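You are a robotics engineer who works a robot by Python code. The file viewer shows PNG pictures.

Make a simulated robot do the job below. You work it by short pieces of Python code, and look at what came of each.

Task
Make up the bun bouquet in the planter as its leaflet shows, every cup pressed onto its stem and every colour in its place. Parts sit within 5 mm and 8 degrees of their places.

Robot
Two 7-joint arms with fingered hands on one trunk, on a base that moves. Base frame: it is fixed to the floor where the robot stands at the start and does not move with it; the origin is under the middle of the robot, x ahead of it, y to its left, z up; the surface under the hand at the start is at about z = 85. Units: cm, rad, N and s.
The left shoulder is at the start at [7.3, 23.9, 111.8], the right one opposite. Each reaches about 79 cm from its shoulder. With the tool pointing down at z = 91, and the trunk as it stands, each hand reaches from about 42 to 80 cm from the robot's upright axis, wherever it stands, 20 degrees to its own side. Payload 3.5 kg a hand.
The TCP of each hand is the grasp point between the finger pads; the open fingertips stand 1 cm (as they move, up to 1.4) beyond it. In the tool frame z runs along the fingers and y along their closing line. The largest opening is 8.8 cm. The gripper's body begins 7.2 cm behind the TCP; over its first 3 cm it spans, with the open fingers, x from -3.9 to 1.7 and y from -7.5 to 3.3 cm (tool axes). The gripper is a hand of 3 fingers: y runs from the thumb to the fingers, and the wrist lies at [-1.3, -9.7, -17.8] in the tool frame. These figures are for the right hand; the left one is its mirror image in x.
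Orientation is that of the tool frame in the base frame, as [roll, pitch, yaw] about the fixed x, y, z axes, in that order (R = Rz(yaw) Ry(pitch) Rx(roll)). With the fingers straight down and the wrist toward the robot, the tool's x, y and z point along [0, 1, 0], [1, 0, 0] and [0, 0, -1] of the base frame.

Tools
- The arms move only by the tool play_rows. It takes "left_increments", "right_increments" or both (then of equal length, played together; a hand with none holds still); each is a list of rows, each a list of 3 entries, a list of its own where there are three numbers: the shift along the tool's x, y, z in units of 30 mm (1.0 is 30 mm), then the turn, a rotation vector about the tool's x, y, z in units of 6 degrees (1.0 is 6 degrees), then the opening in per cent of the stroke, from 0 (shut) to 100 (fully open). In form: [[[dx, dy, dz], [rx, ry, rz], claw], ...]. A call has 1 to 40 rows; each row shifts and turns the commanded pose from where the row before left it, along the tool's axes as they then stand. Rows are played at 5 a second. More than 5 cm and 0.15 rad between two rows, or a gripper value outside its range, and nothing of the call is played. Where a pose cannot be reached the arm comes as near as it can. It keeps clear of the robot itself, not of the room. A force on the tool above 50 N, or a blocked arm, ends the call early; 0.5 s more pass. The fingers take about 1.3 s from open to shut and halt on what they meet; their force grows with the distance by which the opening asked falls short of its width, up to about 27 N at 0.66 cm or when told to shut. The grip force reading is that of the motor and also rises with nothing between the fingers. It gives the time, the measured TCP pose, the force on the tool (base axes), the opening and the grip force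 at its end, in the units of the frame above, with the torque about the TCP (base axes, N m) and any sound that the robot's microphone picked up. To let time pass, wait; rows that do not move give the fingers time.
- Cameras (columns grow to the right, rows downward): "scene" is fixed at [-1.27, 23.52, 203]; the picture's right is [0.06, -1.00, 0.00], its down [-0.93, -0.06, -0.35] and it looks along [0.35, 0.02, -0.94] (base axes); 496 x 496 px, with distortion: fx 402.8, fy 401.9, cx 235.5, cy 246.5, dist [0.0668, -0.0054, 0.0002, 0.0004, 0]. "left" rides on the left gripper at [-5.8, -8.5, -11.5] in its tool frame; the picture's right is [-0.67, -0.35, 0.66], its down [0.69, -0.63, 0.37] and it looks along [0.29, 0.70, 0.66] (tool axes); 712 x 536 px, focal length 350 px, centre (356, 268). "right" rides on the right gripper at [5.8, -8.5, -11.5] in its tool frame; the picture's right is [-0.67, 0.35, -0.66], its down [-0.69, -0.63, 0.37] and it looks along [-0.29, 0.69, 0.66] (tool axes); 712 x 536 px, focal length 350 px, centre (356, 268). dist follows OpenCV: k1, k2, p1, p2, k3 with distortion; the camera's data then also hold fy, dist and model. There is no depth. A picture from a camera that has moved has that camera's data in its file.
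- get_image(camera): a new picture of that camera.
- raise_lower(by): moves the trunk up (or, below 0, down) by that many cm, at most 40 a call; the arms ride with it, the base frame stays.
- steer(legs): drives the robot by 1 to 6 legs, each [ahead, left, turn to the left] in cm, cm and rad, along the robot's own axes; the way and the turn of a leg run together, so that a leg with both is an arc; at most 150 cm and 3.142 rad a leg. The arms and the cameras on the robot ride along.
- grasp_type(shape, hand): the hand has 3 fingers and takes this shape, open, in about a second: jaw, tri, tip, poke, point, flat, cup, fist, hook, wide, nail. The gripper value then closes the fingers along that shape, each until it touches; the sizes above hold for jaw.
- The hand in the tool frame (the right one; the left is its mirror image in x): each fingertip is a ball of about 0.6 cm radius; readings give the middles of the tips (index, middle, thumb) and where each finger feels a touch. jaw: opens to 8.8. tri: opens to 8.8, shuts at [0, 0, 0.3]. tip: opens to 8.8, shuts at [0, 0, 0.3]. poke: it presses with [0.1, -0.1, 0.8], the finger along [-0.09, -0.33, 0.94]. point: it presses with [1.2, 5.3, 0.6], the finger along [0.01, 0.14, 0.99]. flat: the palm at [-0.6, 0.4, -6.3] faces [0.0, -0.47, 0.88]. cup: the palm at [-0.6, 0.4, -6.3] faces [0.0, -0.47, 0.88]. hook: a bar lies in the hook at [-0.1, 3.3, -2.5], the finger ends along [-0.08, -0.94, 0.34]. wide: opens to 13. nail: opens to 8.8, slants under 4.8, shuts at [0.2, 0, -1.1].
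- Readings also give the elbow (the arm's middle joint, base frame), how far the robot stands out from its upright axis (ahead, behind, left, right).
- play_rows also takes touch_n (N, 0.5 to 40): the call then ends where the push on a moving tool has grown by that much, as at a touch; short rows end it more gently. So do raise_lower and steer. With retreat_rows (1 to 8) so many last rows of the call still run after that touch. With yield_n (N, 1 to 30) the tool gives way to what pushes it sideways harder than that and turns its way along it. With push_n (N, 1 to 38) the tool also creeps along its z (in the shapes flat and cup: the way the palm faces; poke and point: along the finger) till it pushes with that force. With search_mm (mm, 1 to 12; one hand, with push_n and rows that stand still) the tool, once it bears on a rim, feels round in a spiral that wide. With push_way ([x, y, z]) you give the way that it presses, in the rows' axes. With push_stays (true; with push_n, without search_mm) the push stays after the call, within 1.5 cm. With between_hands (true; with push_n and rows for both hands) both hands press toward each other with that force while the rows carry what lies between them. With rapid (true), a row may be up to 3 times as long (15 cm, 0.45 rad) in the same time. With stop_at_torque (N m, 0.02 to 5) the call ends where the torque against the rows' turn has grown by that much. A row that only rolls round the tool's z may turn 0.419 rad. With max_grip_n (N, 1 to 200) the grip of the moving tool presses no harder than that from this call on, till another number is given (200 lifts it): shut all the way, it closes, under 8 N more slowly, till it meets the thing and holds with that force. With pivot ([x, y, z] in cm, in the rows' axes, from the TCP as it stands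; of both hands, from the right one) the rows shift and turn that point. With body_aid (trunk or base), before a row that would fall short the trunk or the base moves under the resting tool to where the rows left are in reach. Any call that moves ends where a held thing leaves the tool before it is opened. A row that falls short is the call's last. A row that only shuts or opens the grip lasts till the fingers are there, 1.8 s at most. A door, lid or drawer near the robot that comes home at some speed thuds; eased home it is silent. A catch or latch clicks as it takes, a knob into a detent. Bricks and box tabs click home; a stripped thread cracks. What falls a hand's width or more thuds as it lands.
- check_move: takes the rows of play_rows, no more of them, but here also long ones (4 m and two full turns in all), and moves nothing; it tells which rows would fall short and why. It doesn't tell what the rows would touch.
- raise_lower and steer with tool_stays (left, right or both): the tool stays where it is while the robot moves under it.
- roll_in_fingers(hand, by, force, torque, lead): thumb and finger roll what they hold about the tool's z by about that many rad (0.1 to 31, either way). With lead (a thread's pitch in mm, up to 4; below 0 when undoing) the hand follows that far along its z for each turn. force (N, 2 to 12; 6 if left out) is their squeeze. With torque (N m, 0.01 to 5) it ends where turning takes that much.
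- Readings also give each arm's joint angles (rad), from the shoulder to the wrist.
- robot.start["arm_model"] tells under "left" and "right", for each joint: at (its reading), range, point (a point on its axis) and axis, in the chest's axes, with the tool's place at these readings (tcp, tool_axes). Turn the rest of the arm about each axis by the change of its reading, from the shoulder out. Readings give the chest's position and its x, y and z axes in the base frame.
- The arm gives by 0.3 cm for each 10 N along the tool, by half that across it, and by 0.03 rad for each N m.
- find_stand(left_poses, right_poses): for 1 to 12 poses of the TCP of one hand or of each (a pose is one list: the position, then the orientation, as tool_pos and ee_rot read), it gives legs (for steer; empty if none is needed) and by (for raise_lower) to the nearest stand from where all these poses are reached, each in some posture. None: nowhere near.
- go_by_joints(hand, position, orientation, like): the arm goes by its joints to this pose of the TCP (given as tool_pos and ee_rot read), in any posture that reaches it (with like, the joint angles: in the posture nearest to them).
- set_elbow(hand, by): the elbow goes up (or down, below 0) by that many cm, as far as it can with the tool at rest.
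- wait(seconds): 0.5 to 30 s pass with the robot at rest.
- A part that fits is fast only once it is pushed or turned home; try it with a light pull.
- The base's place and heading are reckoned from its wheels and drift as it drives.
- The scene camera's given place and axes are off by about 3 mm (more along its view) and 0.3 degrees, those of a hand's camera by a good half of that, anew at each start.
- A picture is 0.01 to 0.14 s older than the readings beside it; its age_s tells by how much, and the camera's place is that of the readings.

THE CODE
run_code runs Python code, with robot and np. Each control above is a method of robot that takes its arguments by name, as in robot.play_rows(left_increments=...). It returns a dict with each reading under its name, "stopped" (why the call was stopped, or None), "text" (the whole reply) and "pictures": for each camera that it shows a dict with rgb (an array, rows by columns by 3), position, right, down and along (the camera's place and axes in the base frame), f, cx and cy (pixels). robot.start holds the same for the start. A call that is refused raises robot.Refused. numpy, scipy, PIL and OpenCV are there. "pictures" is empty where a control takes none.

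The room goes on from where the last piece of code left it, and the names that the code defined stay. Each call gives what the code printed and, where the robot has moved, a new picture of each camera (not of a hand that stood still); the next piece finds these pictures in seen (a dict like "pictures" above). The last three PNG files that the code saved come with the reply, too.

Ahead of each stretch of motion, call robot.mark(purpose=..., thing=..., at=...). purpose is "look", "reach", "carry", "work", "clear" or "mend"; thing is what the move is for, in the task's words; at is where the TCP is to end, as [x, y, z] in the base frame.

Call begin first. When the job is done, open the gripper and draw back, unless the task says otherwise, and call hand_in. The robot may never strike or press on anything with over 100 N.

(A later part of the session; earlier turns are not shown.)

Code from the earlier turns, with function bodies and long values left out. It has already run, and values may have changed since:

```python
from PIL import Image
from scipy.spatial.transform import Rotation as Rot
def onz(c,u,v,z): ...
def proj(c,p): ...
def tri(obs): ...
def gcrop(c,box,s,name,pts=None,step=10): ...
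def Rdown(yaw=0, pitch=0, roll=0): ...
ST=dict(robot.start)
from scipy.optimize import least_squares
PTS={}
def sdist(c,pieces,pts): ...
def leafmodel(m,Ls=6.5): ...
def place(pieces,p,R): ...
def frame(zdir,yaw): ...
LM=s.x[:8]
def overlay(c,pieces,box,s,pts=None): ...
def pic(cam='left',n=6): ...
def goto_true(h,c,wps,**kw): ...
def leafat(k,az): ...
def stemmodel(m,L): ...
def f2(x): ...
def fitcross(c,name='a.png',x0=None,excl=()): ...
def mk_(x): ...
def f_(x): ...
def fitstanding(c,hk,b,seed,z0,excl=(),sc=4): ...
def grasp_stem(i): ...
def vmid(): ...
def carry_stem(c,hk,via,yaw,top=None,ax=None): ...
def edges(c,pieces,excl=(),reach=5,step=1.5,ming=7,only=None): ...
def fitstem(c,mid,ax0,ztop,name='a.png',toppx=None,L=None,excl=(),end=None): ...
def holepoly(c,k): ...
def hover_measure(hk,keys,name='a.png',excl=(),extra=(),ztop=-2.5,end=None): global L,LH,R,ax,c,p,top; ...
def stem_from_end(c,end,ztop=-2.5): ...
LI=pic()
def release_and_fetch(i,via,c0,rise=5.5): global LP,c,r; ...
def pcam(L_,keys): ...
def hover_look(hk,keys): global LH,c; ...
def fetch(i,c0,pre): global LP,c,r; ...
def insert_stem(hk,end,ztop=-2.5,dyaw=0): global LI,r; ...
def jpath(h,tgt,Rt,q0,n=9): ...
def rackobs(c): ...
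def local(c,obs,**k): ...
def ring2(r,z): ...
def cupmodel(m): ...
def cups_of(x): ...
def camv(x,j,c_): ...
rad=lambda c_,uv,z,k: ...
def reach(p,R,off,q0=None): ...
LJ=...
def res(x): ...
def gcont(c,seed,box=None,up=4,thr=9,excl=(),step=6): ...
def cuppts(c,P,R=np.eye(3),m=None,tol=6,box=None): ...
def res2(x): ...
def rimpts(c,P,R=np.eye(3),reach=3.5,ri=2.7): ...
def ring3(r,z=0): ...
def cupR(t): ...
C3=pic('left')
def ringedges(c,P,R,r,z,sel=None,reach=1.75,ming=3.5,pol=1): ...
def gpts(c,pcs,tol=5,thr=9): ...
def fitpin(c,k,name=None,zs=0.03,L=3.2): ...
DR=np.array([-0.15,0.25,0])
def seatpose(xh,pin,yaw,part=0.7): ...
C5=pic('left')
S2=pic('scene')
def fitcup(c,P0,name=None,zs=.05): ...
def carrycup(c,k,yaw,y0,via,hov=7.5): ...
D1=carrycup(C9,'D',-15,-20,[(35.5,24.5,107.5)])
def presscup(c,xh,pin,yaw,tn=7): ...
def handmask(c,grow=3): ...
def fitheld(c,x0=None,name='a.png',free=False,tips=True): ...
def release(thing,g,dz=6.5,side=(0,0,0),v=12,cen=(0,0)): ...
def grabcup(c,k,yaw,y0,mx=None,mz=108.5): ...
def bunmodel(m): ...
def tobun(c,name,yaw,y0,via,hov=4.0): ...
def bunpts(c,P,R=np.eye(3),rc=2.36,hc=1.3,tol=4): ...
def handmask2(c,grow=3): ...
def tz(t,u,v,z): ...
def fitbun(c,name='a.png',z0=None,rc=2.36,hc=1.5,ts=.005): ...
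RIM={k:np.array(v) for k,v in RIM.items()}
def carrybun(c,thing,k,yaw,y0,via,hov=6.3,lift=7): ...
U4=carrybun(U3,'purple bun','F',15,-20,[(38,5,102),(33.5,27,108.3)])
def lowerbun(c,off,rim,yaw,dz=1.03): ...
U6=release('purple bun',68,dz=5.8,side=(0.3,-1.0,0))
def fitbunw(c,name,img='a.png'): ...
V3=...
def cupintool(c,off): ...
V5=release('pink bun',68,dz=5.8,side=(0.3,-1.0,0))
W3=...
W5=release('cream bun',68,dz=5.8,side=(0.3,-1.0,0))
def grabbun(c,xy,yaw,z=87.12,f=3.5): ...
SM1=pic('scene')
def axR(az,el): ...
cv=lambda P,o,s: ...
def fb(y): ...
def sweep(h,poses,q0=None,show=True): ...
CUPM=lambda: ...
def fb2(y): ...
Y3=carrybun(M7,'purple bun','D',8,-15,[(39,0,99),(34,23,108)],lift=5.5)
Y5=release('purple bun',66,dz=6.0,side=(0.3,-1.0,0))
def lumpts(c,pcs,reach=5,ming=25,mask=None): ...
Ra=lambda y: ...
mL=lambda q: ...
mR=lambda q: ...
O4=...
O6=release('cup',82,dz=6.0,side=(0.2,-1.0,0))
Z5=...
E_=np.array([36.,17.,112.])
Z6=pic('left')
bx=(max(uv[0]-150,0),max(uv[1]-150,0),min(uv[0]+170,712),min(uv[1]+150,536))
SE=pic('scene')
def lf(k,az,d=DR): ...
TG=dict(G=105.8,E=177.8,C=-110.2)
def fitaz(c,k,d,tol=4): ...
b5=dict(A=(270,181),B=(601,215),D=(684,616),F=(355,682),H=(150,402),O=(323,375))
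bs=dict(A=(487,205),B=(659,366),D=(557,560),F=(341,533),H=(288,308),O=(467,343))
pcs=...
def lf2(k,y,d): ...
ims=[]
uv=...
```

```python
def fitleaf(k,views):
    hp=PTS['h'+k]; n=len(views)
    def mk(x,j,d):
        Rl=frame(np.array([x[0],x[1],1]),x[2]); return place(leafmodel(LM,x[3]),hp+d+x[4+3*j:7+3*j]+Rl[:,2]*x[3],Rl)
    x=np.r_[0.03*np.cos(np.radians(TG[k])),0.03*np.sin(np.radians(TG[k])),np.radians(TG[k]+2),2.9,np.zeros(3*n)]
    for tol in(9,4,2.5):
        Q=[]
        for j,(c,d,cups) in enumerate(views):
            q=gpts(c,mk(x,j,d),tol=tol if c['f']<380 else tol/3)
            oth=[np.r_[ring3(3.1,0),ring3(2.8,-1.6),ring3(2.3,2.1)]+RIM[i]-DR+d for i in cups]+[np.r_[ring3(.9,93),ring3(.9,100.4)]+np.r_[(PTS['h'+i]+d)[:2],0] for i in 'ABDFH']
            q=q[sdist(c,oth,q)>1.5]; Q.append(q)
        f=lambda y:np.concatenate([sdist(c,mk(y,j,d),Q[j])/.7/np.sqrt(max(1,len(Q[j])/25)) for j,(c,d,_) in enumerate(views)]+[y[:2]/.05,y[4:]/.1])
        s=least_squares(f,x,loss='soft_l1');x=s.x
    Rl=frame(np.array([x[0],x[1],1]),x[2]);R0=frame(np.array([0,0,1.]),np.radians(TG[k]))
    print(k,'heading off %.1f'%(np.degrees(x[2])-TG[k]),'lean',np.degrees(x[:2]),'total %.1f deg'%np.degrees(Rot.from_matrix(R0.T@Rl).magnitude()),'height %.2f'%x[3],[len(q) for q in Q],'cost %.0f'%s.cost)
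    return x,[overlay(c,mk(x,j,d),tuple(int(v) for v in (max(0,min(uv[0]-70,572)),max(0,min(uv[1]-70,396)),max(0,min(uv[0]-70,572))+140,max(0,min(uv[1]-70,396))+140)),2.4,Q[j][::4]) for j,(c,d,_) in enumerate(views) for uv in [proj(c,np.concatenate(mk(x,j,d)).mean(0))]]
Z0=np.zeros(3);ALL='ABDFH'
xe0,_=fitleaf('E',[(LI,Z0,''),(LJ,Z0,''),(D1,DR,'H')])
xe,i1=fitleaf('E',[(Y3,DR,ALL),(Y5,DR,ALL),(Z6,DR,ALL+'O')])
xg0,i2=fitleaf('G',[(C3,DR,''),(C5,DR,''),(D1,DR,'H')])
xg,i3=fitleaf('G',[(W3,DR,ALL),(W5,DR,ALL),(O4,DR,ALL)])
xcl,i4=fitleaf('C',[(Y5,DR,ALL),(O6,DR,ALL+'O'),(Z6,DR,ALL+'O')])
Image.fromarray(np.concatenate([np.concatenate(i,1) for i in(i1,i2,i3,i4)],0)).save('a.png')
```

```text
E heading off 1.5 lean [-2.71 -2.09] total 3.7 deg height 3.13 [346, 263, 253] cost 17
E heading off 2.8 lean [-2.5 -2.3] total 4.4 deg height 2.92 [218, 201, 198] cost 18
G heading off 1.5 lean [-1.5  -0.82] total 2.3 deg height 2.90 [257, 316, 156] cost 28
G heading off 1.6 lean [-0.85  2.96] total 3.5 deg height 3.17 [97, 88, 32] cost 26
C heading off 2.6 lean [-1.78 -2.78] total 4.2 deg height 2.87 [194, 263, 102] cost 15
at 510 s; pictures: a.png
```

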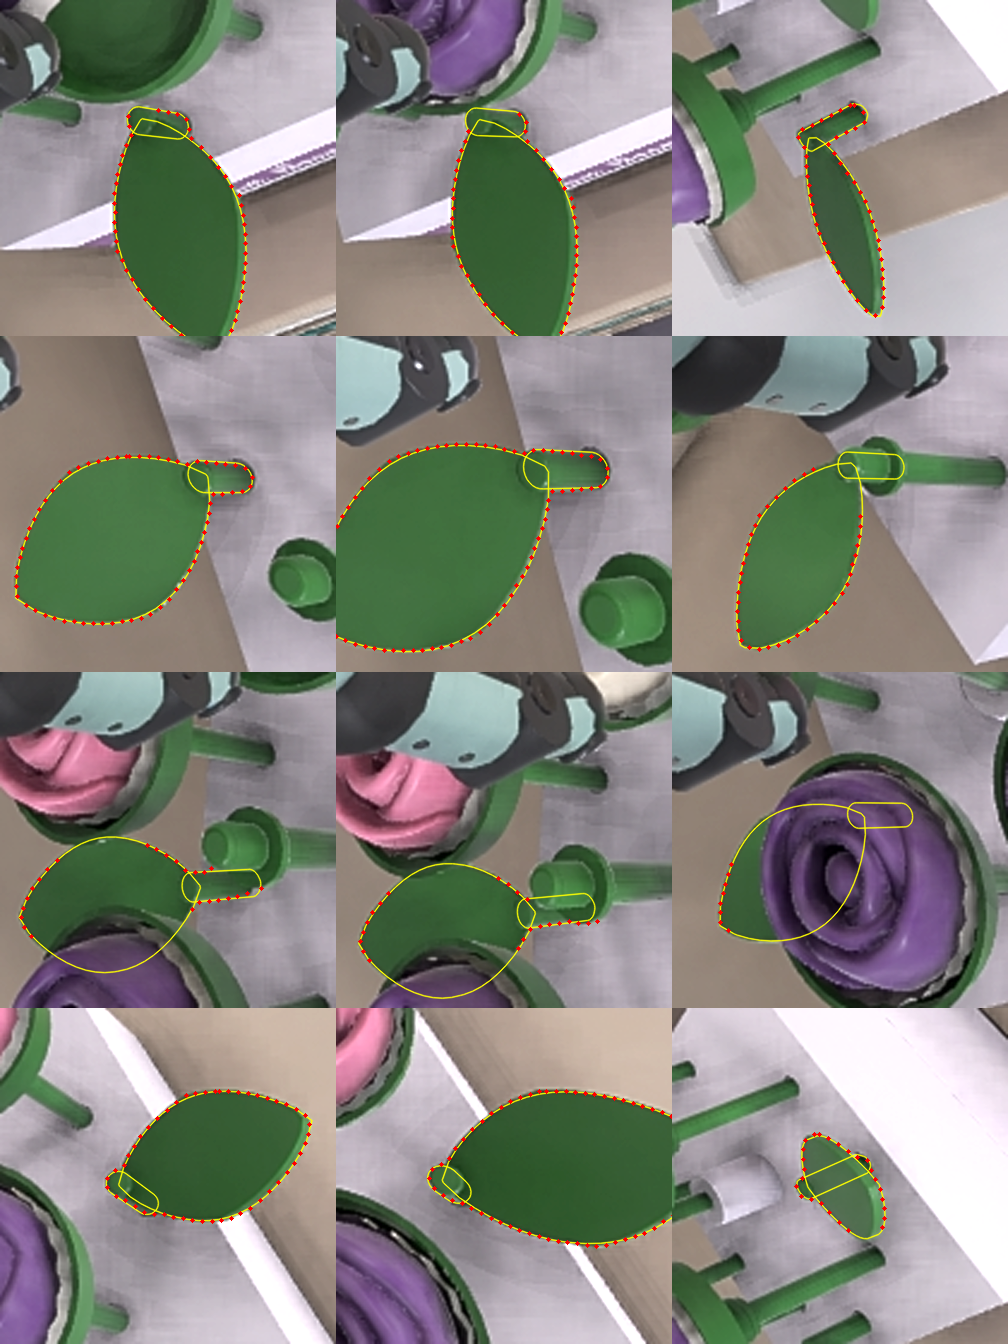

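```python
def chk(c,k,box,s):
    h=(PTS['h'+k]+DR); z=RIM[k][2]
    pcs=[ring3(2.84)+[h[0],h[1],z],ring3(2.48)+[h[0],h[1],z+.3],ring3(.42)+h]
    return overlay(c,pcs,box,s)
ims=[chk(V5,'H',(380,315,515,440),5),chk(W5,'A',(375,305,510,430),5)]
ims2=[chk(Z5,'O',(425,325,560,450),5),chk(U6,'F',(380,320,515,445),5)]
Image.fromarray(np.concatenate([np.concatenate(ims,1),np.concatenate(ims2,1)],0)).save('a.png')
for c,k in((V5,'H'),(W5,'A'),(Z5,'O'),(U6,'F')):
    h=PTS['h'+k]+DR; P0=np.r_[h[:2],RIM[k][2]]; u0=proj(c,P0); print(k,'px per cm x',proj(c,P0+[1,0,0])-u0,'y',proj(c,P0+[0,1,0])-u0)
```

```text
H px per cm x [ -5.14 -16.69] y [-14.64   6.11]
A px per cm x [  0.12 -17.62] y [-15.11   0.32]
O px per cm x [ -6.71 -14.28] y [-13.18   6.65]
F px per cm x [ -4.83 -16.4 ] y [-14.22   6.04]
at 510 s; pictures: a.png
```

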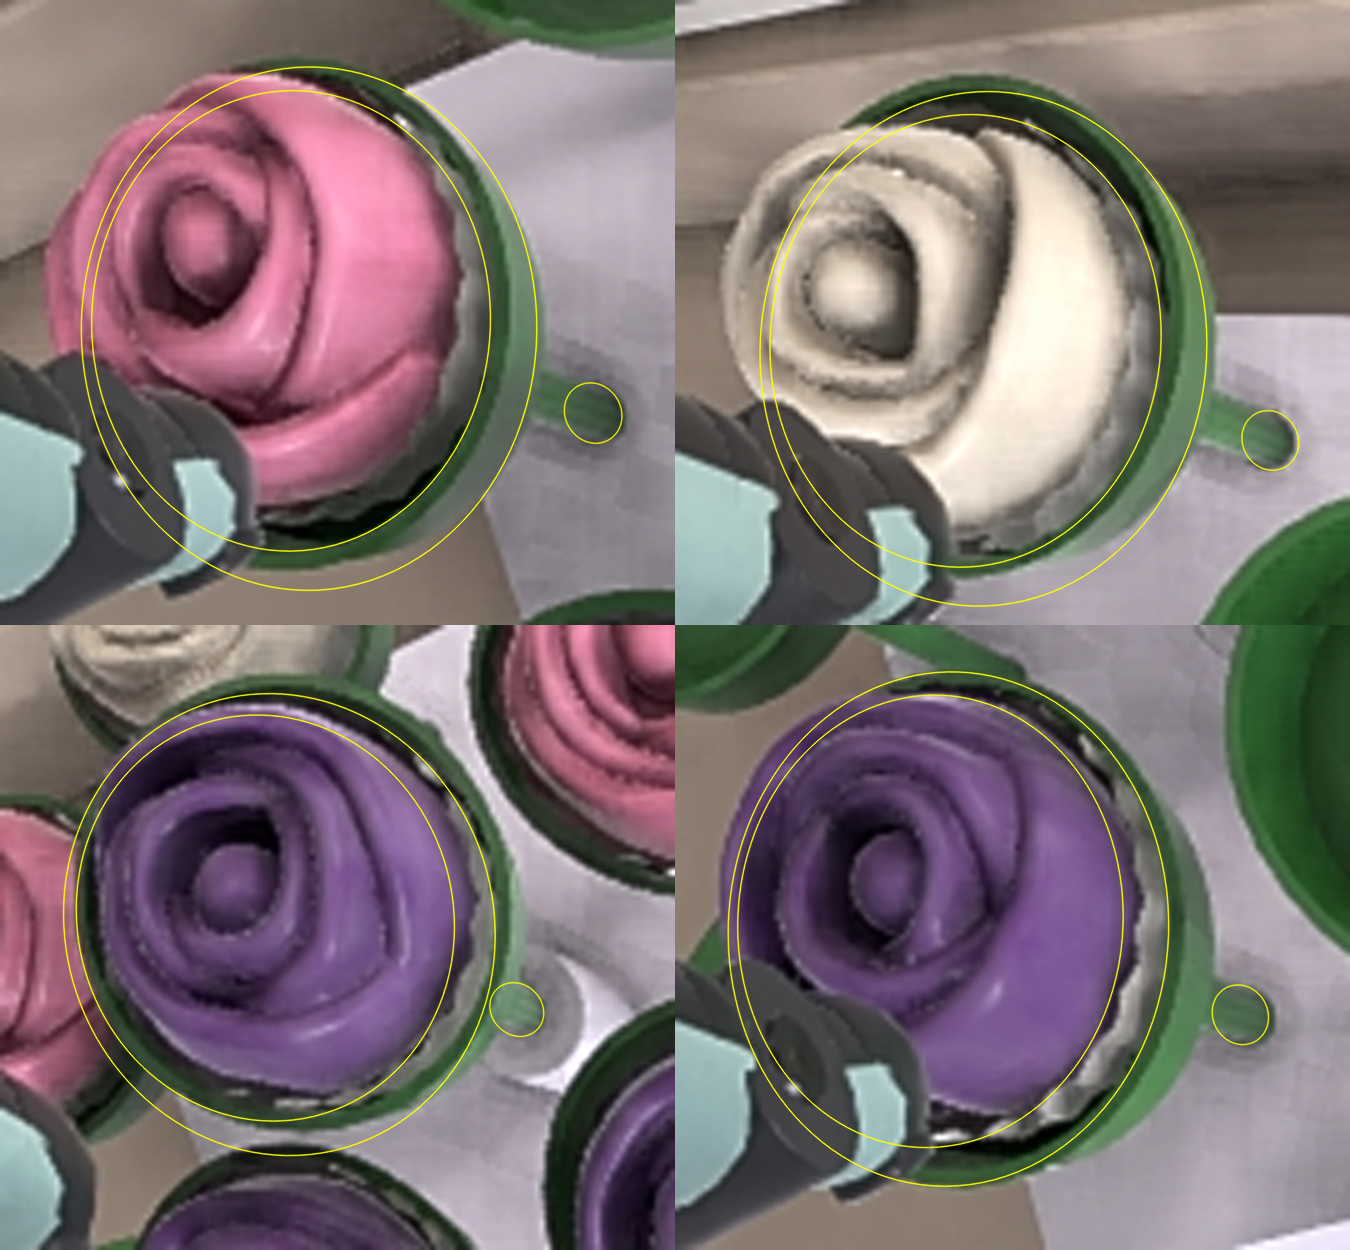

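Request:
hand_in()

```text
Handed in.
```

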